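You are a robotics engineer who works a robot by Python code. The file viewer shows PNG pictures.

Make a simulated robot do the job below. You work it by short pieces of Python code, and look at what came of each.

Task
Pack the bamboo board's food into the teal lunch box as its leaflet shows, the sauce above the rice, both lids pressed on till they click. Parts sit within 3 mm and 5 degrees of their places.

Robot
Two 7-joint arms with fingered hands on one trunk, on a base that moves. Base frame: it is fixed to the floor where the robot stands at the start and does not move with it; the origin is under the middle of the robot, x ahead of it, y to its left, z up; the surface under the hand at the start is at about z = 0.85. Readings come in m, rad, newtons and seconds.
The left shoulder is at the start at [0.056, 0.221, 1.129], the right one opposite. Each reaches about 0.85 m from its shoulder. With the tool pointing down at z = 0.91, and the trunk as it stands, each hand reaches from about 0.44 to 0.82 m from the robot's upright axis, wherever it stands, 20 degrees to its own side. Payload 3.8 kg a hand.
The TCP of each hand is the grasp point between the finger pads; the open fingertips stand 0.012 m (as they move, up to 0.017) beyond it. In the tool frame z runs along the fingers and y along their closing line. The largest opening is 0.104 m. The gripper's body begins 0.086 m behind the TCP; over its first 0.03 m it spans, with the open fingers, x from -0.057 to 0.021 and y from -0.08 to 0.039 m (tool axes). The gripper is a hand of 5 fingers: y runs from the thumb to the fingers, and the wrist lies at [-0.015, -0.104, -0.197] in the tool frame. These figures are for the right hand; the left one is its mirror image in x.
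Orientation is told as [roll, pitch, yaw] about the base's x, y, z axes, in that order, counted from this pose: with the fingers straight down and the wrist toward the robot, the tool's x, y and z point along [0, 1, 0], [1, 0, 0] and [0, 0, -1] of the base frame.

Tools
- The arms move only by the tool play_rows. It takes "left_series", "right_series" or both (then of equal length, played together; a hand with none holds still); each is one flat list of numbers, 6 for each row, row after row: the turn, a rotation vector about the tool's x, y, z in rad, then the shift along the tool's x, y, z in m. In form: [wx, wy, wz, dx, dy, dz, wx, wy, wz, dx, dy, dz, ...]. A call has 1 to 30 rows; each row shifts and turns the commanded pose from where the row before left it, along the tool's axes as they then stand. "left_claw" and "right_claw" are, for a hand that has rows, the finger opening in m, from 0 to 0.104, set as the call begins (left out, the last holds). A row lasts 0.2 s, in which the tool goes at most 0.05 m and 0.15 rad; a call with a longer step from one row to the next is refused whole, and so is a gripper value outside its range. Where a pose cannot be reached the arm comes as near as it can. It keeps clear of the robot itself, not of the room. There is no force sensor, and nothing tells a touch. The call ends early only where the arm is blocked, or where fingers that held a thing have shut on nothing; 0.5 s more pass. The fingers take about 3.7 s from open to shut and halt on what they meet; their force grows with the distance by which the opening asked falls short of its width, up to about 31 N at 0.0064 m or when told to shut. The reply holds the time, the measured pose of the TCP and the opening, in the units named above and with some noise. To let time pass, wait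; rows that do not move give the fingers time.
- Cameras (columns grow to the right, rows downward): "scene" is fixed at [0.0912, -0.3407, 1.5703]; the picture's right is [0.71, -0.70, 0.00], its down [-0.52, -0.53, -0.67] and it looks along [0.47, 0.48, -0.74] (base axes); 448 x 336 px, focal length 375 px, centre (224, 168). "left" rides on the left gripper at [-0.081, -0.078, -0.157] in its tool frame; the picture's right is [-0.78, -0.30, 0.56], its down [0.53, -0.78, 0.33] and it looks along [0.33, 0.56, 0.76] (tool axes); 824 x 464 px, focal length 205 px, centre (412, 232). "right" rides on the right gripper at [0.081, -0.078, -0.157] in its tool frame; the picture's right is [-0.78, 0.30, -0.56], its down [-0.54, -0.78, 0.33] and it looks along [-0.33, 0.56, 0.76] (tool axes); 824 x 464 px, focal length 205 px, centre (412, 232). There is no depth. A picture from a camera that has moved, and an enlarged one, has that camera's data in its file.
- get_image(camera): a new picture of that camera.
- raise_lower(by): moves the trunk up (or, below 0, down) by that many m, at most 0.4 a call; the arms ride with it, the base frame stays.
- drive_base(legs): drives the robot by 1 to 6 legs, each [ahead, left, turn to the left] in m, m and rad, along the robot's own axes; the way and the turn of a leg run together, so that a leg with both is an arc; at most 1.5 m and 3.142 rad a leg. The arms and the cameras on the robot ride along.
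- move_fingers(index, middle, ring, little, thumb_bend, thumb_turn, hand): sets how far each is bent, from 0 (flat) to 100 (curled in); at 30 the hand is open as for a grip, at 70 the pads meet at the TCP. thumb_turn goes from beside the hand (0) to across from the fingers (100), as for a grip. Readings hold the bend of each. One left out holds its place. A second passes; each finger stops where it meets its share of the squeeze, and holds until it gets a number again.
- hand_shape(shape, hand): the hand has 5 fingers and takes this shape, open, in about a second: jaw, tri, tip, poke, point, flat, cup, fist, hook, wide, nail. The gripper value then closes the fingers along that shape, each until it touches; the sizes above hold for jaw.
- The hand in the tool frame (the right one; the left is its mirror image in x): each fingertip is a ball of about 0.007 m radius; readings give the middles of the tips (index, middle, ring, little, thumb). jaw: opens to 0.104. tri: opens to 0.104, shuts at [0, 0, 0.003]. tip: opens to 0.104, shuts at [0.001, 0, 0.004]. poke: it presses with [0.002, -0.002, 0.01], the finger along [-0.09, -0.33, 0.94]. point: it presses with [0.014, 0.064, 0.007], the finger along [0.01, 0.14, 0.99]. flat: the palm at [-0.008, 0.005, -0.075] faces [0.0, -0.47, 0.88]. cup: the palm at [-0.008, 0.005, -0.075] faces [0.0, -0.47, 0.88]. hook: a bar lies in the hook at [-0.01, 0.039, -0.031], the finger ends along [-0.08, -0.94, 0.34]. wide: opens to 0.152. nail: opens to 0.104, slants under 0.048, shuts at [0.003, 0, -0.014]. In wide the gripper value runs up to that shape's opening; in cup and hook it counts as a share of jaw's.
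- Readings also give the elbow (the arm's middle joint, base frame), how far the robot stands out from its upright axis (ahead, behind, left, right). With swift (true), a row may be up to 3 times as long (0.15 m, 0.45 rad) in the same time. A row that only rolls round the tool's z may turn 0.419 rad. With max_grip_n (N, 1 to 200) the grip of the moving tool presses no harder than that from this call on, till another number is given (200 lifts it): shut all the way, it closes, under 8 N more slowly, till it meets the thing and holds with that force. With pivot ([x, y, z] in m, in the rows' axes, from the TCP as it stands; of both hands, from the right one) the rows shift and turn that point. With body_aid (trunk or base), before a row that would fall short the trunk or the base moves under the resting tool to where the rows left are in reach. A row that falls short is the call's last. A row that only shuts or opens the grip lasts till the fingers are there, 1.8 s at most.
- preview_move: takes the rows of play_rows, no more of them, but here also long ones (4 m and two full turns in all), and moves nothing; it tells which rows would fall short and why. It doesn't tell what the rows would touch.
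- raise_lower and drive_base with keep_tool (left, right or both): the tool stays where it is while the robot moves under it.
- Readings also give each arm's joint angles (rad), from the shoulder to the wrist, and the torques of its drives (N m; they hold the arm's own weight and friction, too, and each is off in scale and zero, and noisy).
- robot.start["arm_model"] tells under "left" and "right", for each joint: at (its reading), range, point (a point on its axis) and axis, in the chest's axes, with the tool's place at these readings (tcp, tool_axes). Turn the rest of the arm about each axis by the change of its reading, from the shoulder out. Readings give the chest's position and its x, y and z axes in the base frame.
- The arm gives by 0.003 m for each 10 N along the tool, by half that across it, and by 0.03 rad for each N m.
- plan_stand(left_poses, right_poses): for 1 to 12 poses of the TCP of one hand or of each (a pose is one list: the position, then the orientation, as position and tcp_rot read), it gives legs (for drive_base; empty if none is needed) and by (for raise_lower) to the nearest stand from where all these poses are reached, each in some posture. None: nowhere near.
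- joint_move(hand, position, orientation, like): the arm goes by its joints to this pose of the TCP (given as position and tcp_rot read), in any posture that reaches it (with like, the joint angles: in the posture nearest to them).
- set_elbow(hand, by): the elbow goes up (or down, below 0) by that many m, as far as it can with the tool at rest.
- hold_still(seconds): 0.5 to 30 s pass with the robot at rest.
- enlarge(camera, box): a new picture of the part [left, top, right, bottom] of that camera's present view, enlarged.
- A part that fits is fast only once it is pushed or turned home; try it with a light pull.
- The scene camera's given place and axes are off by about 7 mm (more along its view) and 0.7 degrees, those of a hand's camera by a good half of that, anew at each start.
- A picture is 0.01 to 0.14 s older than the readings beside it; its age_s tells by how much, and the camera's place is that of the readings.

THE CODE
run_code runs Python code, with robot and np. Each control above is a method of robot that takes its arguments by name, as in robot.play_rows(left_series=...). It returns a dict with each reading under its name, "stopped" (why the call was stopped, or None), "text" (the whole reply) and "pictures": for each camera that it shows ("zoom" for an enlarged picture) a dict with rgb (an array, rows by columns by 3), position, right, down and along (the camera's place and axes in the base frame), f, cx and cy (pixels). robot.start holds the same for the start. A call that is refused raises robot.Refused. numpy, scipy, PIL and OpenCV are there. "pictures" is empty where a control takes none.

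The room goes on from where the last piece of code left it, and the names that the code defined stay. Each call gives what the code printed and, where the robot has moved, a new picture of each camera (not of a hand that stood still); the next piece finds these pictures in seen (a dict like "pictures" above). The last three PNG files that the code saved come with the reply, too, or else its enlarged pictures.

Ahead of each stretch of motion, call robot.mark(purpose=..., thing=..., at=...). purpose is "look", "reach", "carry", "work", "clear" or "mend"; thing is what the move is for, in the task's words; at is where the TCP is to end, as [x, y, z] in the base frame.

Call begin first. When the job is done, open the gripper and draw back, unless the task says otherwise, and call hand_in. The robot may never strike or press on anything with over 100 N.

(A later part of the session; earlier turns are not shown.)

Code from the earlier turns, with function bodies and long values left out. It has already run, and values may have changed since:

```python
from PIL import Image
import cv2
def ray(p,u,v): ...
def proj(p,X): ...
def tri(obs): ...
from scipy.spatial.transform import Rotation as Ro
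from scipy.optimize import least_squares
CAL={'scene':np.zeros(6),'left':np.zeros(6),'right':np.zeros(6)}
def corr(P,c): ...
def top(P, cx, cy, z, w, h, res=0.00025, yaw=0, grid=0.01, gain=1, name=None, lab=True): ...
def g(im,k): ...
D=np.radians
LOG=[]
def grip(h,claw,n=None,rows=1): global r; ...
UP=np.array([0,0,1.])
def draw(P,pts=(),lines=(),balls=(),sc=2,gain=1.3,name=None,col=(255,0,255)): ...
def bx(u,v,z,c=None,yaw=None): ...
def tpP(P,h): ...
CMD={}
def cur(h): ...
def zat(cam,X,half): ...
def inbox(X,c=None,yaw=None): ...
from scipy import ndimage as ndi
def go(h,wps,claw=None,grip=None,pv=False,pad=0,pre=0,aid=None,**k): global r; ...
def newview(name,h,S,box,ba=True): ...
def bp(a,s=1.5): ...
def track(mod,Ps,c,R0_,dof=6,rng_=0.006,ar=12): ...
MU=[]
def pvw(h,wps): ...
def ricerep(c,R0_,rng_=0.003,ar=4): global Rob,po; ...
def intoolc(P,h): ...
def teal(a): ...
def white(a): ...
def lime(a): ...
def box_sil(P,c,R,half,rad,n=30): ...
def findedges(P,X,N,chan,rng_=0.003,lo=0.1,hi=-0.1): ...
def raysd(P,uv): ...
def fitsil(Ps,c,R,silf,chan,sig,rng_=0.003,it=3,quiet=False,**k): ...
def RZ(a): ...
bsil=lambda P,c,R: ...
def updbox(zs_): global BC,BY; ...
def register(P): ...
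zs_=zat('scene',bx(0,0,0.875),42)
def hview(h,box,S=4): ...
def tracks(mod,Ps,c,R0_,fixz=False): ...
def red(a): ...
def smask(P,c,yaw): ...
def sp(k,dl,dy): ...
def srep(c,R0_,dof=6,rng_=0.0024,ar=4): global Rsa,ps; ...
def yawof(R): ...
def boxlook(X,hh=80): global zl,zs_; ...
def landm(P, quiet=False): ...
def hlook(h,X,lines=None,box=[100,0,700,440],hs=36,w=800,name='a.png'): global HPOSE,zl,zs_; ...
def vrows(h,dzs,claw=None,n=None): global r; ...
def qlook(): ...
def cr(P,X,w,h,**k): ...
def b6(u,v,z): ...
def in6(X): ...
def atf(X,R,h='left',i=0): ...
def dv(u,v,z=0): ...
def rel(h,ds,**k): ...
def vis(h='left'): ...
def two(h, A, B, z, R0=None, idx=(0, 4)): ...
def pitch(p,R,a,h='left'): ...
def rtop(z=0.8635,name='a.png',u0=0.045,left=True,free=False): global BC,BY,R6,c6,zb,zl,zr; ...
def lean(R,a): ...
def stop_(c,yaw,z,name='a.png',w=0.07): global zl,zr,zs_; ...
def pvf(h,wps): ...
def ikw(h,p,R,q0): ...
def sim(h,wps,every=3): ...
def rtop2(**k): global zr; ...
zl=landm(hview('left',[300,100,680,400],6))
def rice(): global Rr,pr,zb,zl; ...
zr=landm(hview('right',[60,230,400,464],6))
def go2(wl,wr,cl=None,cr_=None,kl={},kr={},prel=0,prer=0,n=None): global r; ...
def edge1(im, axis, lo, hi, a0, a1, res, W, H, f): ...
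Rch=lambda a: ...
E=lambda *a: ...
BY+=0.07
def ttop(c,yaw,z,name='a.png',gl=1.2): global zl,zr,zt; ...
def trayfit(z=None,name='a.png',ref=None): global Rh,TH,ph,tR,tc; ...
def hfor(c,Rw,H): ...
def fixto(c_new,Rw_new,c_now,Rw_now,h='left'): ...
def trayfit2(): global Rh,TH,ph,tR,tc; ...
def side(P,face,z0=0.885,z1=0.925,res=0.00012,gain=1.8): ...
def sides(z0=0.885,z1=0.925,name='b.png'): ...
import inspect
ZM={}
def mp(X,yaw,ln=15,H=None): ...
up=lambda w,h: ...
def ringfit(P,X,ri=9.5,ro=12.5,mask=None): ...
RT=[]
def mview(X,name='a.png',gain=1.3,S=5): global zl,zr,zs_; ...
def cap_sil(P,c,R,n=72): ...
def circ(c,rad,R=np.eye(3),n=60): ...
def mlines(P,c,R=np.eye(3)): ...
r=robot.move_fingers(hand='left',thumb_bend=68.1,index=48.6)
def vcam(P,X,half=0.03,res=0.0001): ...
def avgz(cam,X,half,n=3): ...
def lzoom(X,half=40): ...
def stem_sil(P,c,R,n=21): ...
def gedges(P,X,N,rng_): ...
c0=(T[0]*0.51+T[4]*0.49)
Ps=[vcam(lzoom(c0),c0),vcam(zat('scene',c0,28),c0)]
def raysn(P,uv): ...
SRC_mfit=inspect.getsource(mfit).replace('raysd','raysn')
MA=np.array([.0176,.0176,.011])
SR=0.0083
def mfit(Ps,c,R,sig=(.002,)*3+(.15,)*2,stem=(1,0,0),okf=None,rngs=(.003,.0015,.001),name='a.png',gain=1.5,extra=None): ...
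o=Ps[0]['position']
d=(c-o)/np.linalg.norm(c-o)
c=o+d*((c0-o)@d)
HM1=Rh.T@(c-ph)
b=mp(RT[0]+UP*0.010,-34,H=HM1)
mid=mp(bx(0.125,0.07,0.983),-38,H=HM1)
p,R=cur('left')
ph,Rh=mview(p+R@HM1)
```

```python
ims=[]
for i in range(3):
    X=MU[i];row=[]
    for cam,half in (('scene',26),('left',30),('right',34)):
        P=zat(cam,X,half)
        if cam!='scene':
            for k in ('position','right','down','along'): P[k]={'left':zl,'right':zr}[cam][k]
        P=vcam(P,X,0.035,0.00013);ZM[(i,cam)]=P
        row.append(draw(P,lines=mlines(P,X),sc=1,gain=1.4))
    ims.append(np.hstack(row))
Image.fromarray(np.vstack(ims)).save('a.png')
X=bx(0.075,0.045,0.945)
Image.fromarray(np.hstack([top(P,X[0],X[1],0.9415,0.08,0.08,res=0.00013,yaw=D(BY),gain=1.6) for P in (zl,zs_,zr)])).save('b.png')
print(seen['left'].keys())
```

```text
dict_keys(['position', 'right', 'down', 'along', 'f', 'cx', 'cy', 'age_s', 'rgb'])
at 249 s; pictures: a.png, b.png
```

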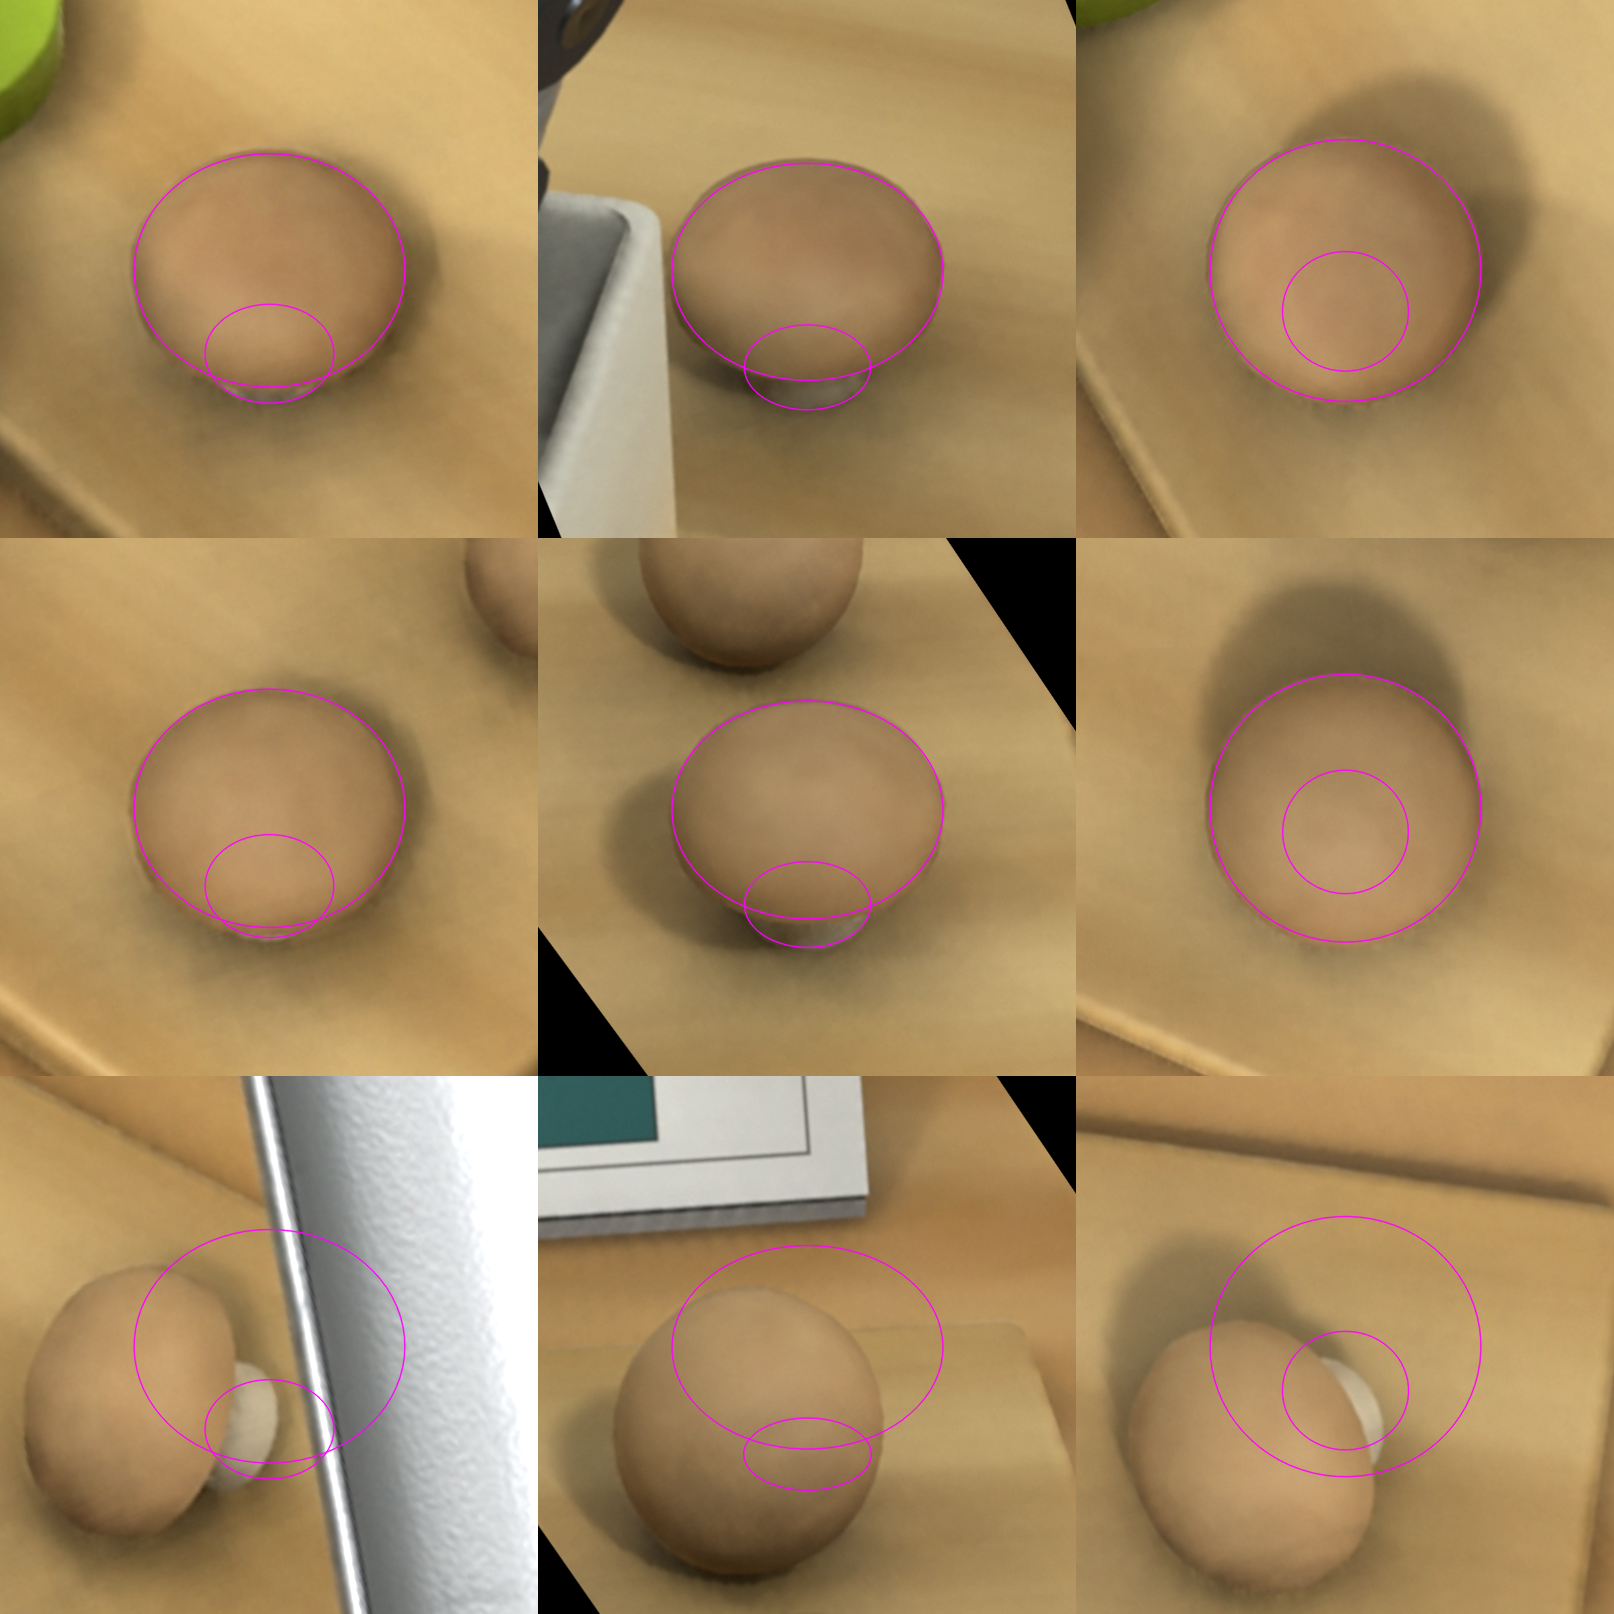

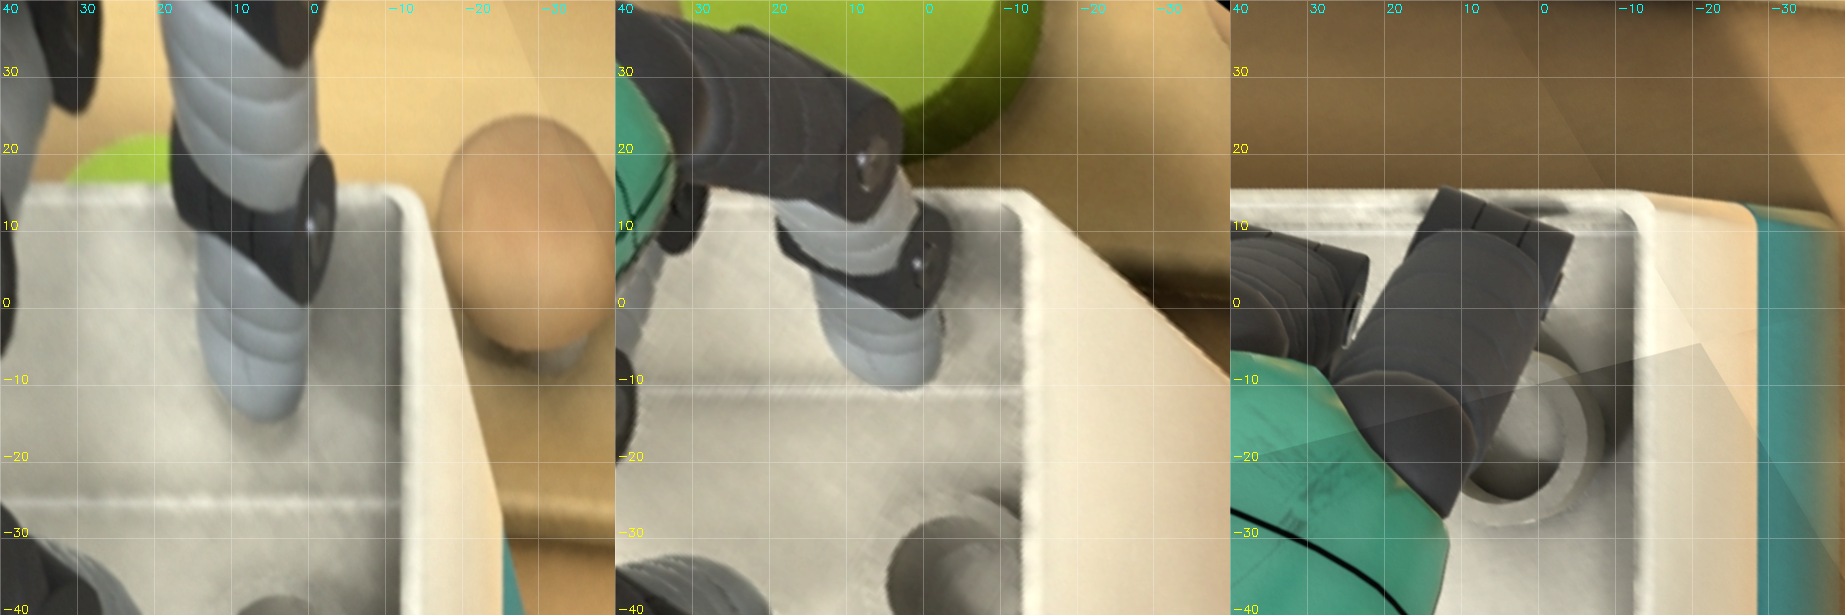

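```python
for i,L_ in enumerate(LOG):
    if i<15: continue
    T=np.array(L_['left_fingertips'])*1000
    print(i,L_['clock'],L_['left_shape'][:4],np.round(np.array(L_['left_position'])*1000).astype(int),round(L_['left_gripper_width']*1000,1),int(L_['left_bend'][0]),int(L_['left_bend'][4]),T[0].round(1),T[4].round(1),'S' if L_['stopped'] else '')
print([ (j.get('range')) for j in robot.start['arm_model']['left']['joints']] if 'joints' in robot.start['arm_model']['left'] else robot.start['arm_model']['left'])
```

```text
3.3] 
21 46.8 tri [656 -90 883] 43.7 54 51 [-9.  28.   4.2] [  0.2 -29.7   3. ] 
22 48.1 tri [655 -90 904] 42.6 55 52 [-8.8 27.   3.9] [  0.2 -29.7   3. ] 
23 51.3 tri [507 116 909] 42.6 55 52 [-8.8 27.   3.9] [  0.2 -29.7   3. ] 
24 52.4 tri [506 115 889] 42.6 55 52 [-8.8 27.   3.9] [  0.2 -29.7   3. ] 
25 54.3 tri [506 115 889] 46.5 53 51 [-9.3 29.7  3.6] [  0.1 -31.4   2.7] 
26 55.5 tri [506 114 928] 47.1 52 51 [-9.3 29.7  3.6] [  0.1 -31.4   2.7] 
27 59.4 tip [746  46 895] 95.4 33 33 [ 0.1 54.4  4.2] [ -0.2 -54.6   3.1] 
28 60.6 tip [750  47 880] 89.7 35 35 [ 0.5 52.1  4.7] [  0.  -52.1   2.9] 
29 62.2 tip [748  46 881] 76.8 41 40 [-0.1 42.6  4.2] [  0.4 -45.8   3. ] 
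30 63.6 tip [748  46 899] 55.1 50 46 [ 0.2 31.6  3.5] [  0.4 -35.5   3. ] S
31 68.0 tip [745  50 896] 94.0 33 35 [ 0.6 52.9  4.5] [  0.2 -54.5   2.9] 
32 69.0 tip [746  50 876] 94.0 33 35 [ 0.6 52.9  4.5] [  0.2 -54.5   2.9] 
33 69.6 tip [744  52 876] 94.0 33 35 [ 0.6 52.9  4.5] [  0.2 -54.5   2.9] 
34 71.2 tip [744  52 876] 78.4 38 40 [-0.5 48.4  4.2] [  0.4 -47.7   3. ] 
35 72.3 tip [744  52 903] 78.3 38 40 [-0.5 48.4  4.2] [  0.4 -47.7   3. ] 
36 76.2 tip [488   2 910] 78.4 38 40 [-0.5 48.4  4.2] [  0.4 -47.7   3. ] 
37 78.1 tip [486   2 871] 78.3 39 41 [ 0.7 46.2  4.4] [  0.2 -46.    2.2] 
38 79.3 tip [485   3 884] 82.4 38 38 [-0.2 48.7  3.8] [  1.3 -47.    2.8] 
39 80.6 tip [485   1 871] 83.6 38 37 [ 0.8 48.2  4. ] [  1.5 -48.2   3.7] 
40 96.2 fing [485   4 873] 80.8 38 37 [ 0.  48.4  4.3] [  0.4 -48.8   5.2] 
41 98.4 fing [486   4 871] 81.2 38 36 [ 0.  48.4  4.3] [ -0.5 -47.7   4.2] 
42 102.7 fing [486   9 871] 74.4 39 48 [-5.1 48.6  4.1] [  2.2 -40.8   1.9] 
43 105.0 fing [490  12 886] 74.5 39 48 [-5.7 48.   3.6] [  2.2 -40.8   1.9] 
44 106.4 fing [487  12 876] 73.0 40 48 [-6.8 45.6  2.7] [  2.2 -40.8   1.9] 
45 107.7 fing [488  18 878] 73.8 39 48 [-5.5 46.2  3.8] [  2.2 -40.8   1.9] 
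46 109.0 fing [492  10 870] 72.4 40 48 [-6.1 45.9  4.4] [  2.2 -40.8   1.9] 
47 110.3 fing [489  18 869] 72.7 40 48 [-5.  46.7  3.3] [  2.2 -40.8   1.9] 
48 111.3 fing [489  16 888] 72.7 40 48 [-5.  46.7  3.3] [  2.2 -40.8   1.9] 
49 113.6 fing [484   2 886] 66.5 45 49 [-5.4 39.8  3.8] [  2.2 -40.8   1.9] 
50 114.8 fing [482   2 878] 66.5 45 49 [-5.4 39.8  3.8] [  2.2 -40.8   1.9] 
51 116.2 fing [484   4 877] 66.6 45 49 [-5.4 39.8  3.8] [  3.3 -40.7   2. ] 
52 117.7 fing [484   0 877] 67.3 45 49 [-5.4 39.8  3.8] [  3.8 -42.9   1.8] 
53 118.5 fing [483   3 876] 66.2 45 50 [-5.4 39.8  3.8] [  4.3 -39.9   1.9] 
54 119.7 fing [485  -4 910] 65.6 45 50 [-5.4 39.8  3.8] [  3.4 -39.    2.1] 
55 120.5 tip [485  -4 910] 78.5 39 40 [ 0.  47.1  3.7] [  0.  -48.2   3.1] 
56 122.0 tip [486   0 874] 78.6 39 40 [ 0.  47.1  3.7] [  0.2 -47.5   3.2] 
57 122.9 tip [486  -2 875] 73.7 41 42 [ 0.7 44.5  4.4] [ -0.1 -44.7   2.5] 
58 124.5 tip [485  -3 873] 81.8 38 38 [ 1.5 47.9  4.7] [  0.2 -48.1   3. ] 
59 125.4 tip [486  -3 873] 78.7 39 41 [ 0.7 46.7  4.4] [ -0.1 -45.6   3.3] 
60 126.7 tip [485  -1 874] 70.9 42 43 [ 0.2 43.4  4.2] [  0.1 -43.2   3.1] 
61 128.9 tip [486  -2 879] 80.4 38 40 [-1.3 47.1  4.2] [  0.4 -48.7   3. ] 
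62 129.8 tip [485  -3 877] 84.0 39 37 [-0.3 46.7  3.6] [  0.3 -48.9   3.4] 
63 130.7 tip [485  -3 878] 84.4 40 37 [-0.6 45.2  5.8] [  0.3 -48.4   4.5] 
64 146.3 tip [488  -4 876] 85.0 40 37 [-0.6 45.2  5.8] [ -0.1 -49.6   4. ] 
65 148.1 tip [486  -4 871] 80.9 39 38 [ 1.4 46.6  3.7] [  0.9 -49.9   2.8] 
66 149.6 tip [487  -3 866] 84.9 38 38 [-0.1 47.8  4. ] [  0.  -49.5   2.8] 
67 150.6 tip [487  -3 866] 79.4 40 39 [-0.2 46.5  3.7] [  1.6 -49.5   2.8] 
68 151.6 tip [488  -2 871] 81.8 40 37 [-0.2 46.5  3.7] [ -0.6 -48.8   3.2] 
69 152.1 tip [489  -3 873] 81.9 40 37 [-0.2 46.5  3.7] [ -0.9 -48.5   2.8] 
70 153.3 tip [489  -3 873] 86.7 38 36 [-0.3 47.3  4.1] [ -0.2 -50.2   4.1] 
71 154.2 tip [489  -3 873] 93.4 37 32 [-0.1 47.9  4.8] [ -0.1 -50.8   3.4] 
72 155.9 tip [488   0 882] 81.6 39 38 [ 0.7 46.2  3.7] [ -1.3 -47.    3.4] S
73 157.8 tip [497  33 871] 82.6 39 37 [-1.1 47.3  3.9] [ -0.2 -48.3   2.7] 
74 158.9 tip [498  29 872] 82.6 39 37 [-1.1 47.3  3.9] [ -0.2 -49.5   2.6] 
75 160.1 tip [497  29 910] 82.6 39 37 [-1.1 47.3  3.9] [  0.1 -48.5   2.6] 
76 162.3 tip [684  76 893] 94.8 33 33 [-0.1 53.5  4.1] [ -0.3 -55.    2.6] 
77 163.7 tip [681  73 875] 94.8 33 33 [-0.1 53.5  4.1] [ -0.3 -55.    2.6] 
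78 164.5 tip [683  74 876] 94.8 33 33 [-0.1 53.5  4.1] [ -0.3 -55.    2.6] 
79 165.6 tip [683  74 875] 80.1 39 39 [-0.8 45.9  4.3] [  0.2 -48.3   2.9] 
80 168.9 tip [494  23 910] 79.9 39 39 [-0.8 45.9  4.3] [  0.2 -48.3   2.9] 
81 170.3 tip [495  22 880] 79.8 39 39 [-0.8 45.9  4.3] [  0.2 -48.3   2.9] 
82 171.0 tip [495  23 878] 79.6 40 39 [-0.8 45.9  4.3] [  0.2 -48.3   2.9] 
83 172.6 tip [494  22 876] 91.2 37 34 [ 0.2 49.4  5.2] [ -0.4 -50.2   4.1] 
84 174.5 tip [494  19 916] 82.1 39 38 [-0.1 46.6  3.8] [ -0.2 -47.8   3.3] 
85 176.6 tip [498  41 870] 50.7 50 51 [ 0.2 31.7  3.4] [  0.3 -33.2   2.6] 
86 177.5 tip [499  38 869] 50.7 50 51 [ 0.2 31.7  3.4] [  0.3 -33.2   2.6] 
87 178.7 tip [500  40 912] 50.7 50 51 [ 0.2 31.7  3.4] [  0.3 -33.2   2.6] 
88 182.2 tip [678 158 892] 95.4 33 33 [-0.5 54.1  3.8] [  0.2 -54.9   3.9] 
89 183.7 tip [676 161 876] 95.4 33 33 [-0.5 54.1  3.8] [  0.2 -54.9   3.9] 
90 184.1 tip [676 161 875] 95.4 33 33 [-0.5 54.1  3.8] [  0.2 -54.9   3.9] 
91 185.4 tip [676 161 874] 82.5 39 38 [ 0.  46.7  4.5] [ -0.2 -48.2   2.7] 
92 189.6 tip [501  45 908] 82.5 39 38 [-0.3 45.7  4.3] [ -0.2 -48.2   2.7] 
93 192.0 tip [501  47 881] 77.2 40 40 [-0.3 45.7  4.3] [  0.9 -48.1   2.8] 
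94 192.7 tip [500  47 881] 78.0 40 39 [-0.3 45.7  4.3] [ -0.1 -48.2   2.8] 
95 194.5 tip [500  47 880] 92.9 37 33 [-0.1 48.   4.8] [  0.5 -50.2   4.3] 
96 196.3 tip [499  46 915] 81.6 38 39 [-0.4 46.1  3.7] [ -0.1 -47.9   2.9] 
97 197.8 tip [518 109 909] 81.6 38 39 [-0.4 46.1  3.7] [ -0.1 -47.9   2.9] 
98 199.3 tip [514 108 896] 80.3 38 39 [ 0.6 48.   3.9] [ -0.1 -47.9   2.9] 
99 200.0 tip [510 106 898] 82.2 38 39 [ 0.8 47.1  3.3] [ -0.1 -47.9   2.9] 
100 201.1 tip [510 101 930] 80.8 39 39 [ 0.8 47.1  3.3] [ -0.1 -47.9   2.9] S
101 204.7 wide [ 439 -138  908] 131.9 22 0 [-6.1 72.7 -5.8] [  0.1 -74.7  -7.9] 
102 205.8 wide [ 439 -135  889] 131.9 22 0 [-6.1 72.7 -5.8] [  0.1 -74.7  -7.9] 
103 207.0 wide [ 439 -134  890] 121.3 26 0 [-6.3 65.9 -0.3] [  0.8 -68.7  -3.7] 
104 208.3 wide [ 438 -134  912] 115.4 24 10 [-6.4 67.7 -0.5] [ -0.8 -66.2  -2.5] 
105 211.7 wide [502  61 943] 115.8 26 10 [-6.4 65.6 -0.6] [ -0.3 -67.8  -2.2] 
106 212.8 wide [504  62 938] 116.5 26 10 [-6.4 65.6 -0.6] [ -0.4 -67.2  -2.1] 
107 214.1 wide [503  61 931] 115.9 26 10 [-6.  66.7 -0.8] [  0.5 -67.9  -1.9] 
108 214.8 wide [503  61 931] 115.9 26 10 [-6.  66.7 -0.8] [  0.5 -67.9  -1.9] 
109 217.6 wide [499  53 981] 134.0 22 0 [-5.9 73.8 -6.7] [ -0.6 -74.9  -6.3] 
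110 238.3 tip [ 639 -164  902] 72.8 43 41 [-0.1 41.3  3.9] [ -0.2 -42.9   3.6] 
111 240.8 fing [ 642 -164  883] 46.3 43 63 [-0.1 41.3  3.9] [ -2.6 -19.9   4. ] 
112 242.4 fing [ 644 -163  883] 37.6 45 66 [-6.6 38.8  4.2] [ -3.4 -13.4   2.4] 
113 246.0 fing [ 645 -161  926] 32.3 46 69 [-8.1 39.8  3.6] [ 0.8 -8.6  2.4] 
114 249.0 fing [505  15 940] 30.0 48 67 [-5.5 34.7  4.3] [ 0.4 -9.2  2.4] 
{'at': [1.45735, 0.66776, -0.4653, 1.68023, 0.88191, -1.96716, 0.47019], 'range': [[-1.15192, 2.96706], [-0.40143, 2.56563], [-2.56563, 2.56563], [0.03491, 2.51327], [-2.86234, 2.86234], [-2.00713, 2.00713], [-3.00197, 3.00197]], 'point': [[0.0396, 0.1521, 0.0002], [0.0396, 0.2211, 0.0002], [0.108, 0.2753, -0.0075], [0.2786, 0.3915, -0.0003], [0.3331, 0.3647, 0.0902], [0.3977, 0.2715, 0.2823], [0.4374, 0.2715, 0.2443]], 'axis': [[0.0, -1.0, 0.0], [0.1128, 0.0, 0.9936], [-0.7802, -0.6193, 0.0886], [0.4992, -0.7017, -0.5083], [-0.2895, 0.4179, -0.8611], [-0.3131, -0.8915, -0.3274], [-0.7226, -0.0001, 0.6912]], 'slides': [False, False, False, False, False, False, False], 'tcp': [0.5326, 0.2565, 0.1044], 'tool_axes': [[-0.0001, 1.0, -0.0001], [0.9869, 0.0001, 0.1611], [0.1611, 0.0, -0.9869]]}
at 249 s; pictures: none, as the robot has not moved
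```

```python
MA=np.array([.0179,.0179,.011]);SR=0.0085
def cap_sil(P,c,R,n=72):
    A=MA;o=(R.T@(P['position']-c))/A;L=np.linalg.norm(o);d=o/L
    a=np.cross(d,[0.01,0.02,1]);a/=np.linalg.norm(a);b=np.cross(d,a);t=np.linspace(0,2*np.pi,n)[:,None]
    S=d/L+np.sqrt(1-1/L**2)*(a*np.cos(t)+b*np.sin(t));N=S/A
    return S*A,N/np.linalg.norm(N,axis=1)[:,None]
def gedges(P,X,N,rng_):
    uv=proj(P,X);v=X-P['position'];v/=np.linalg.norm(v,axis=1)[:,None];N=N-v*(N*v).sum(1)[:,None];N/=np.linalg.norm(N,axis=1)[:,None]
    d=proj(P,X+N*0.001)-uv;ts=np.linspace(-1,1,61)*rng_*1000
    S=(uv[:,None]+ts[None,:,None]*d[:,None]-0.5).astype(np.float32)
    im=cv2.GaussianBlur(P['rgb'].astype(np.float32)/100,(0,0),1.2)
    c=cv2.remap(im,S[...,0],S[...,1],cv2.INTER_LINEAR);m=c.mean(2,keepdims=True);c=np.concatenate([m*0.7,(c-m)*2],2)
    gd=np.linalg.norm(ndi.gaussian_filter1d(c,2,axis=1,order=1),axis=2);k=gd[:,3:-3].argmax(1)+3
    return uv+ts[k][:,None]*d,gd.max(1)/(ts[1]-ts[0]),N
def three(X,half=0.03,res=0.0001):
    out=[]
    for cam,hf in (('left',44),('scene',26),('right',34)):
        P=zat(cam,X,hf*max(1,half/0.03))
        if cam!='scene':
            for k in ('position','right','down','along'): P[k]={'left':zl,'right':zr}[cam][k]
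        out.append(vcam(P,X,half,res))
    return out
c0,e=tri([(ZM[(2,'scene')],130,1401-1076),(ZM[(2,'left')],748-538,1433-1076),(ZM[(2,'right')],1252-1076,1455-1076)]);print(c0,e)
def tiltR(az,t): return Ro.from_rotvec(np.array([-np.sin(D(az)),np.cos(D(az)),0])*D(t)).as_matrix()
cT,RTm=mfit(three(c0),c0,tiltR(145,50),stem=(0,1,1),sig=(.002,)*3+(.3,)*2,rngs=(.003,.002,.0015,.001))
ax=RTm[:,2];print(cT,np.degrees(np.arctan2(ax[1],ax[0])))
for i in (0,1):
    c_,_=mfit(three(MU[i]),MU[i],np.eye(3),stem=(0,0,0),sig=(.002,)*3+(.001,)*2,name='b.png',rngs=(.0015,.001));print(c_);MU[i]=c_
```

```text
[ 0.639  -0.1592  0.8765] [0.0005, 0.0003, 0.0005]
dx [-0.5  0.2  0.7] axis [-0.439  0.687  0.58 ] tilt 54.6 med 0.18
[ 0.6386 -0.159   0.8772] 122.59617333806392
dx [-0.3  0.2  0.3] axis [-0. -0.  1.] tilt 0.0 med 0.22
[ 0.6067 -0.0529  0.8786]
dx [-0.3  0.3 -0.3] axis [-0. -0.  1.] tilt 0.0 med 0.15
[ 0.5787 -0.1391  0.8781]
at 249 s; pictures: a.png, b.png
```

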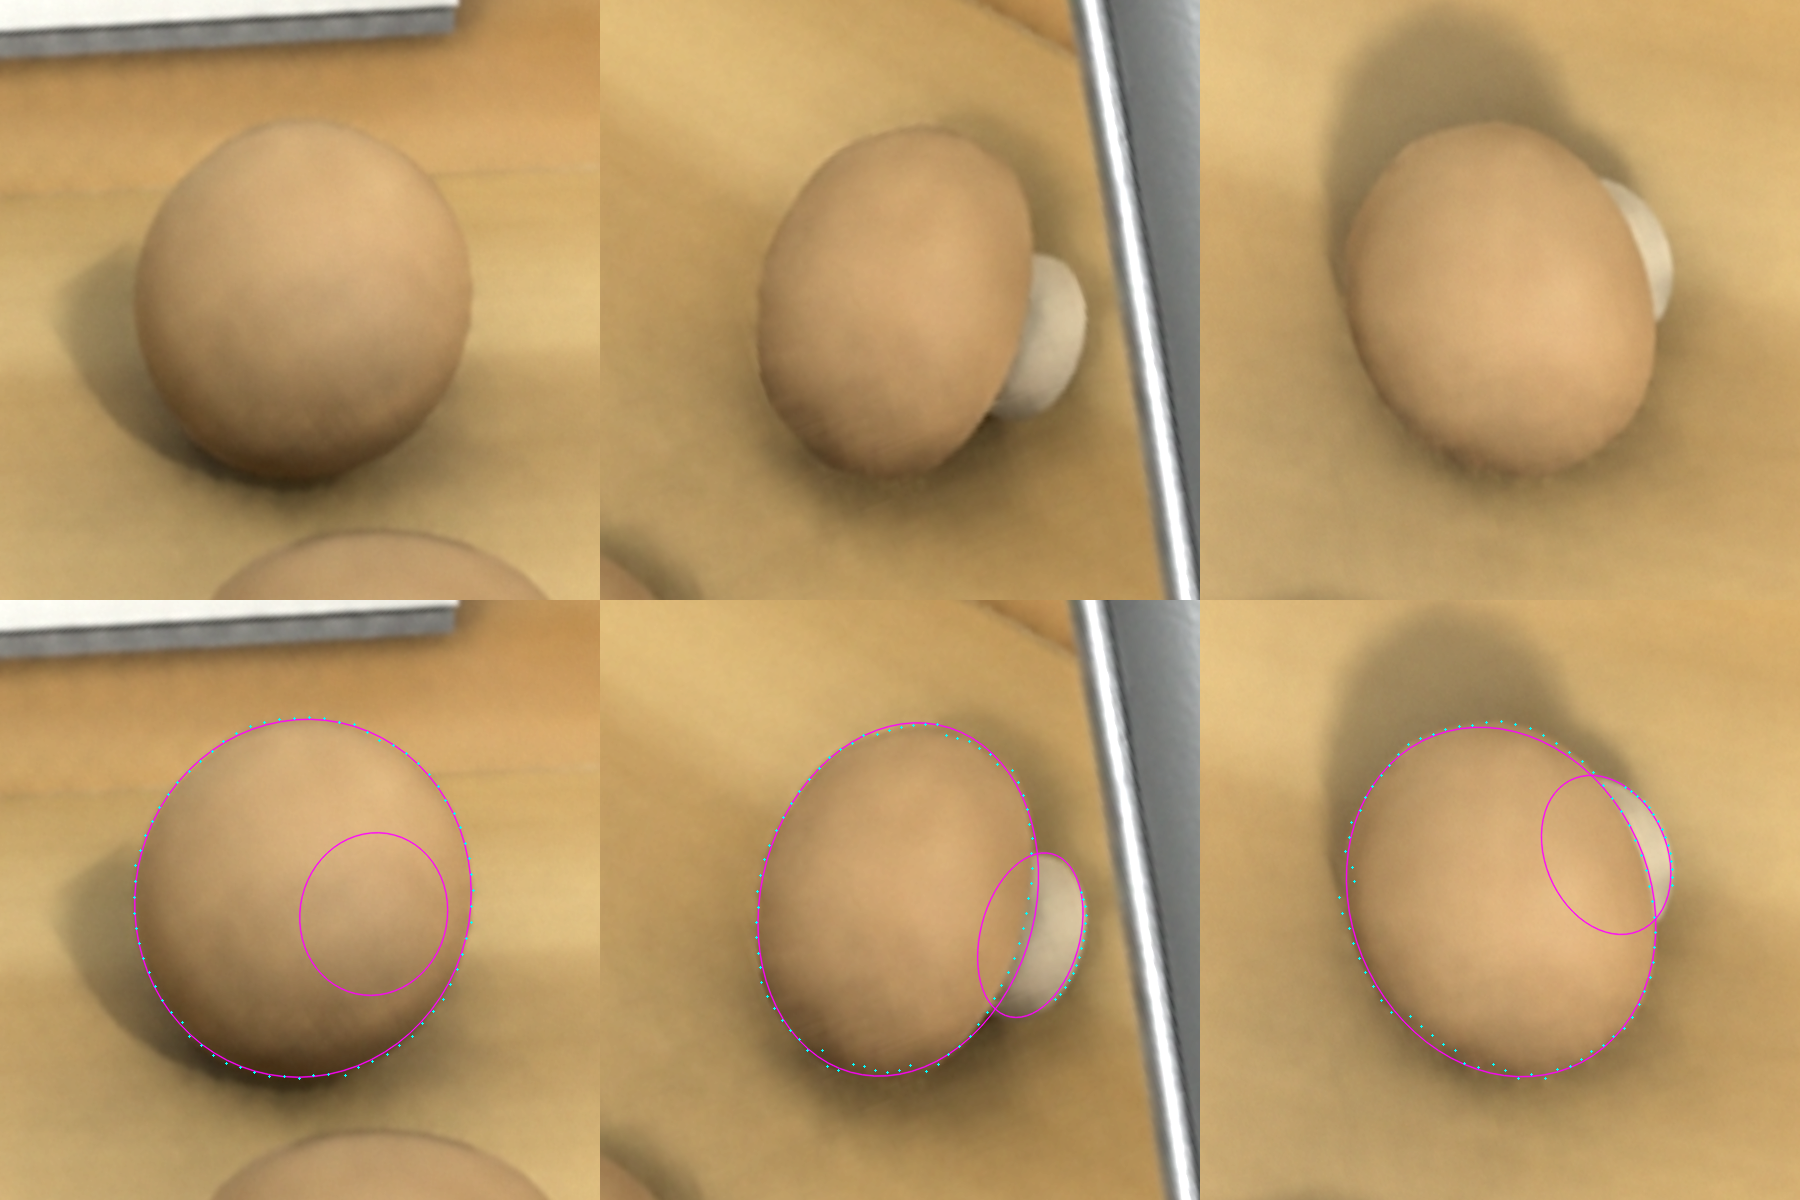

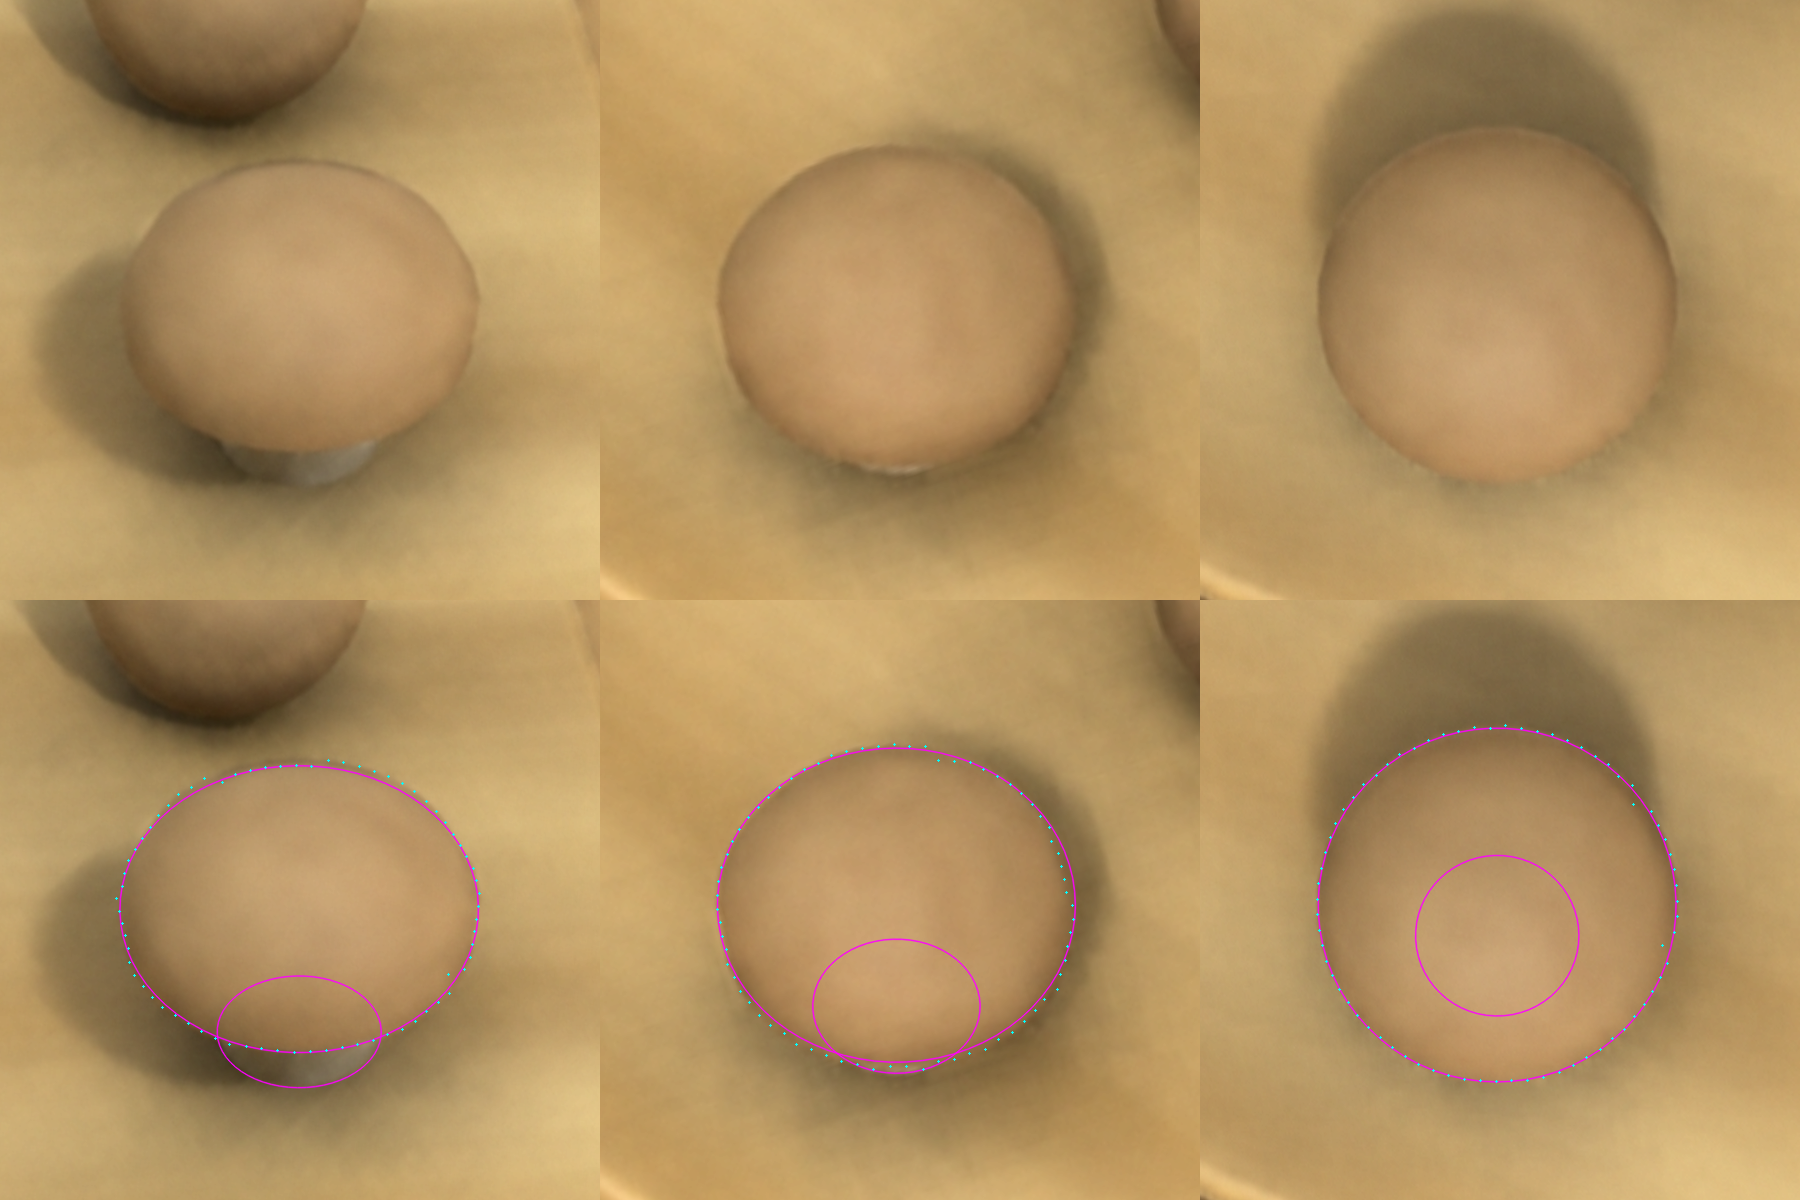

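```python
Q=vcam(zl,p+R@HM1,0.048,0.00015)
def onx(Q,u,v,x):
    o,d=ray(Q,u,v);o=Rh.T@(o-ph);d=Rh.T@d;return (o+d*(x-o[0])/d[0])*1000
for nm,u,v,x in (('mDIP',272,182,0.001),('mPIP',430,92,0.0),('iDIP',524,242,-0.015),('iPIP',601,131,-0.018),('tIP',150,385,-0.009),('itip',429,290,-0.0055),('ttip',176,382,0)): print(nm,onx(Q,u,v,x).round(1))
HM=np.array([0,0.0,0.0035])
aT=mp(cT,-147.4,28)
p0=up(CMD['left'],0.04)
for nm,a,b in (('T',aT,mp(RT[1]+UP*0.01,-58,-27)),('1',mp(MU[1],-130,25),mp(RT[0]+UP*0.01,-148,25)),('0',mp(MU[0],-40,15),mp(RT[2]+UP*0.01,-25,15))):
    w=[p0,up(a,0.09),a,up(a,0.05),up(b,0.07),b];print(nm);pvw('left',w);sim('left',w,every=6)
```

```text
mDIP [  1.    2.3 -33.4]
mPIP [  0.   26.6 -38.4]
iDIP [-15.   38.9 -15.7]
iPIP [-18.   40.  -40.8]
tIP [ -9.  -21.6 -19.4]
itip [-5.5 34.6  3.6]
ttip [ 0.  -9.6  1.2]
T
every row is in reach
0 [0.503 0.014 0.938] [ 2.04  0.5  -1.82  2.2   1.06 -1.51  1.45] 0.0 0.32 [0.512 0.342 1.205]
6 [ 0.539 -0.031  0.976] [ 2.09  0.59 -1.81  2.1   1.07 -1.12  0.87] 0.0 0.41 [0.508 0.37  1.215]
12 [ 0.594 -0.102  0.973] [ 1.94  0.54 -1.76  1.67  1.71 -0.68 -0.56] 0.0 0.81 [0.518 0.352 1.179]
18 [ 0.638 -0.158  0.919] [ 1.64  0.18 -1.49  0.89  2.14 -1.12 -1.81] 0.0 0.58 [0.507 0.244 1.106]
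24 [ 0.582 -0.101  0.95 ] [ 1.74  0.52 -1.6   1.46  2.11 -0.86 -1.01] 0.0 0.75 [0.522 0.342 1.132]
30 [ 0.504 -0.02   0.977] [ 2.06  0.86 -1.88  2.03  1.9  -0.62  0.16] 0.0 0.49 [0.495 0.444 1.189]
36 [0.466 0.018 0.927] [ 2.1   0.98 -2.07  2.25  1.54 -0.52  0.8 ] 0.0 0.26 [0.479 0.478 1.182]
37 [0.466 0.018 0.92 ] [ 2.08  0.98 -2.07  2.25  1.52 -0.52  0.81] 0.0 0.27 [0.481 0.477 1.179]
1
every row is in reach
0 [0.503 0.014 0.938] [ 2.04  0.5  -1.82  2.2   1.06 -1.51  1.45] 0.0 0.32 [0.512 0.342 1.205]
6 [ 0.528 -0.036  0.976] [ 2.1   0.57 -1.8   2.11  1.09 -1.13  0.86] 0.0 0.4 [0.508 0.364 1.216]
12 [ 0.565 -0.111  0.973] [ 1.95  0.5  -1.75  1.71  1.68 -0.71 -0.51] 0.0 0.81 [0.517 0.341 1.183]
18 [ 0.561 -0.099  0.947] [ 1.78  0.53 -1.62  1.61  1.95 -0.85 -1.17] 0.0 0.9 [0.522 0.347 1.141]
24 [0.515 0.006 0.927] [ 1.7   0.87 -1.58  1.94  2.05 -0.95 -1.44] 0.0 0.57 [0.501 0.443 1.123]
25 [0.515 0.006 0.92 ] [ 1.69  0.87 -1.59  1.94  2.04 -0.93 -1.45] 0.0 0.57 [0.501 0.443 1.12 ]
0
every row is in reach
0 [0.503 0.014 0.938] [ 2.04  0.5  -1.82  2.2   1.06 -1.51  1.45] 0.0 0.32 [0.512 0.342 1.205]
6 [ 0.606 -0.054  0.93 ] [ 1.99  0.38 -1.86  1.75  1.06 -1.24  1.11] 0.0 0.7 [0.514 0.307 1.193]
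12 [0.504 0.044 0.98 ] [ 2.29  0.52 -1.9   2.23  1.29 -1.51  1.56] 0.0 0.29 [0.489 0.358 1.263]
16 [0.499 0.049 0.92 ] [ 2.2   0.48 -2.01  2.27  1.14 -1.47  1.69] 0.0 0.25 [0.5   0.343 1.241]
at 249 s; pictures: scene
```

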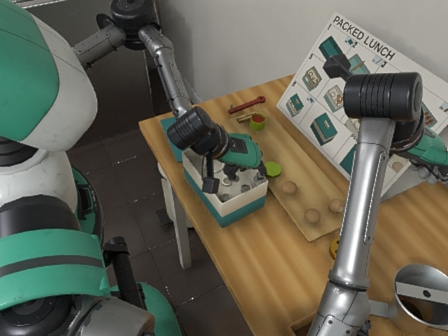

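```python
gT=cT-RTm[:,2]*0.0012-UP*0.0003
aT=mp(gT,-147.4,28)
robot.mark(purpose="mend",thing="mushroom",at=[float(x) for x in aT[0]])
p0=up(CMD['left'],0.04)
go('left',[p0,(aT[0]-aT[1][:,2]*0.08,aT[1]),aT],claw=0.046,grip=10,blend=0.03,end=0.005,first=0.012)
def mview(X,Rm=np.eye(3),name='a.png',gain=1.3,S=5,extra=[]):
    global zl,zr,zs_
    zs_=zat('scene',X,28);zr=landm(hview('right',[0,100,450,464],S),True);zl=landm(hview('left',[100,0,760,464],4))
    ph,Rh=tpP(corr(zl,-CAL['left']),'left');print('vis-cmd',((ph-CMD['left'][0])*1000).round(1),np.degrees(Ro.from_matrix(Rh@CMD['left'][1].T).as_rotvec()).round(2))
    T=ph+np.array(r['left_fingertips'])@Rh.T
    yaw=np.arctan2(Rh[1,1],Rh[0,1])
    for i in (0,4): print((RZ(-np.degrees(yaw))@(T[i]-X)*1000).round(1))
    row=[]
    for P in (zl,zs_,zr):
        Q=vcam(P,X,0.048,0.00015)
        row.append(draw(Q,lines=mlines(Q,X,Rm)+extra,balls=[(T[0],.0068),(T[4],.0078)],sc=1,gain=gain))
    Image.fromarray(np.hstack(row)).save(name);return ph,Rh
ph,Rh=mview(cT,RTm)
```

```text
t 254.1 stop None left [ 0.6357 -0.1569  0.8813] [  28.02    0.   -147.65] w 0.0452 bend [52.0, 93.0, 95.0, 96.0, 53.0, 100.0]
  q [1.552, 0.157, -1.435, 0.859, 2.059, -1.11, -1.845] tq [17.64, 0.17, 7.64, 2.98, 0.66, 0.28, 0.13] chest [0.1087, 0.1448, 1.1358]
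  tips [[0.0004, 0.0293, 0.0041], [0.0076, -0.0036, -0.0476], [0.025, -0.0071, -0.0545], [0.0372, -0.0076, -0.0618], [-0.0001, -0.031, 0.0024]]
  rows 23 err mm [-2.   1.1  1.4] [-0.03  0.   -0.31]
landmarks 3 [-0.62  0.09  0.29 -0.19  0.44  0.08]
vis-cmd [-1.4  0.9  1.5] [-0.03 -0.03 -0.28]
[30.   0.1  0.1]
[-30.3  -1.1   1.4]
at 254 s; pictures: scene, left, a.png
```

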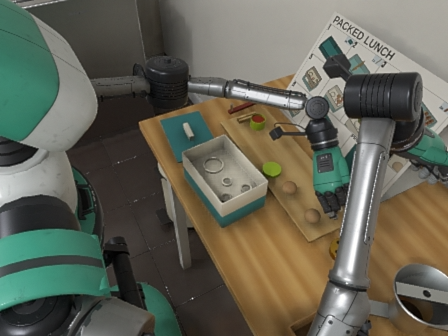

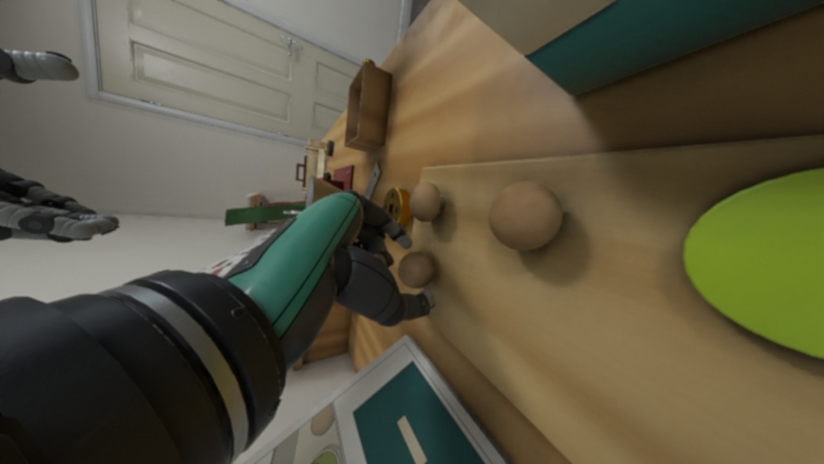

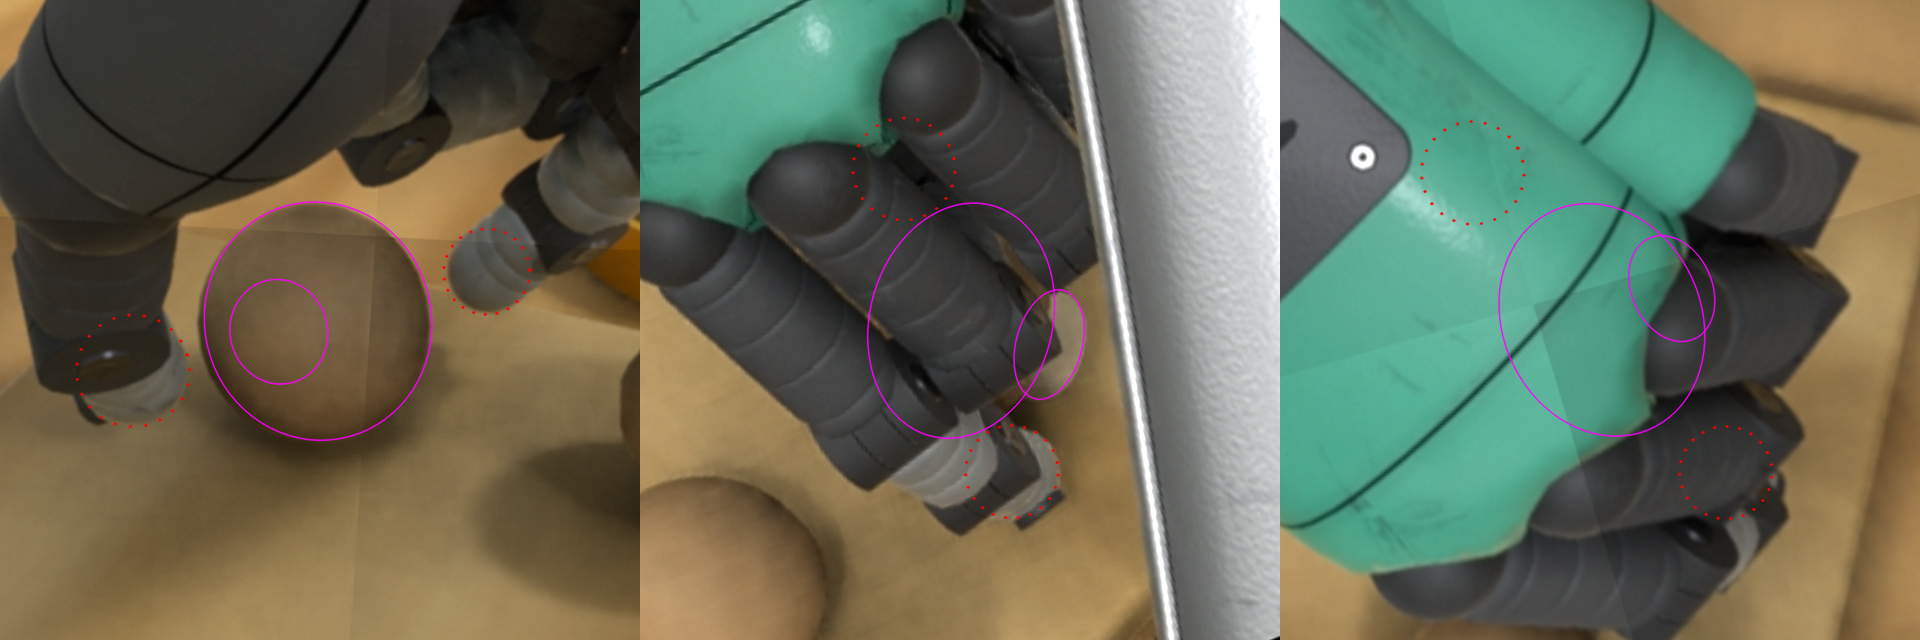

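```python
def trim(al,lat,z,**k):
    p,R=CMD['left'];yaw=np.degrees(np.arctan2(R[1,1],R[0,1]));go('left',[(p+RZ(yaw)@np.array([al,lat,z])*1e-3,R)],first=0.005,end=0.005,**k)
trim(-1.0,1.4,-2.3)
ph,Rh=mview(cT,RTm,name='b.png')
grip('left',0.0325,2.5)
ph,Rh=mview(cT,RTm)
```

```text
t 254.8 stop None left [ 0.6374 -0.159   0.8774] [  28.02    0.   -147.71] w 0.0452 bend [52.0, 93.0, 95.0, 96.0, 53.0, 100.0]
  q [1.546, 0.148, -1.433, 0.838, 2.059, -1.114, -1.859] tq [18.63, -0.95, 7.97, 2.43, 0.61, 0.09, 0.13] chest [0.1087, 0.1447, 1.1358]
  tips [[0.0004, 0.0293, 0.0041], [0.0076, -0.0036, -0.0476], [0.025, -0.0071, -0.0545], [0.0372, -0.0076, -0.0618], [-0.0001, -0.031, 0.0024]]
  rows 1 err mm [-1.7  0.4  0.2] [-0.06 -0.01 -0.3 ]
landmarks 3 [ 0.1   0.19  0.48 -0.11  0.2  -0.04]
vis-cmd [-1.5  0.4  0.3] [-0.05 -0.03 -0.32]
[29.4  1.9 -3.3]
[-30.9   0.7  -2.1]
t 256.0 stop None left [ 0.6376 -0.1589  0.8777] [  28.02    0.   -147.77] w 0.0334 bend [59.0, 95.0, 97.0, 98.0, 57.0, 100.0]
  q [1.548, 0.148, -1.433, 0.838, 2.059, -1.114, -1.857] tq [18.14, -0.32, 8.06, 2.23, 0.77, 0.16, 0.08] chest [0.1087, 0.1448, 1.1358]
  tips [[-0.0008, 0.0217, 0.0042], [0.009, -0.0024, -0.0506], [0.025, -0.0063, -0.058], [0.0366, -0.0077, -0.064], [0.0002, -0.0259, 0.0035]]
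landmarks 4 [-0.09  0.12  0.47 -0.15  0.33 -0.02]
vis-cmd [-1.2  0.4  0.7] [-0.05 -0.04 -0.32]
[21.5  1.  -3.6]
[-26.1   1.6  -2.5]
at 256 s; pictures: scene, left, b.png, a.png
```

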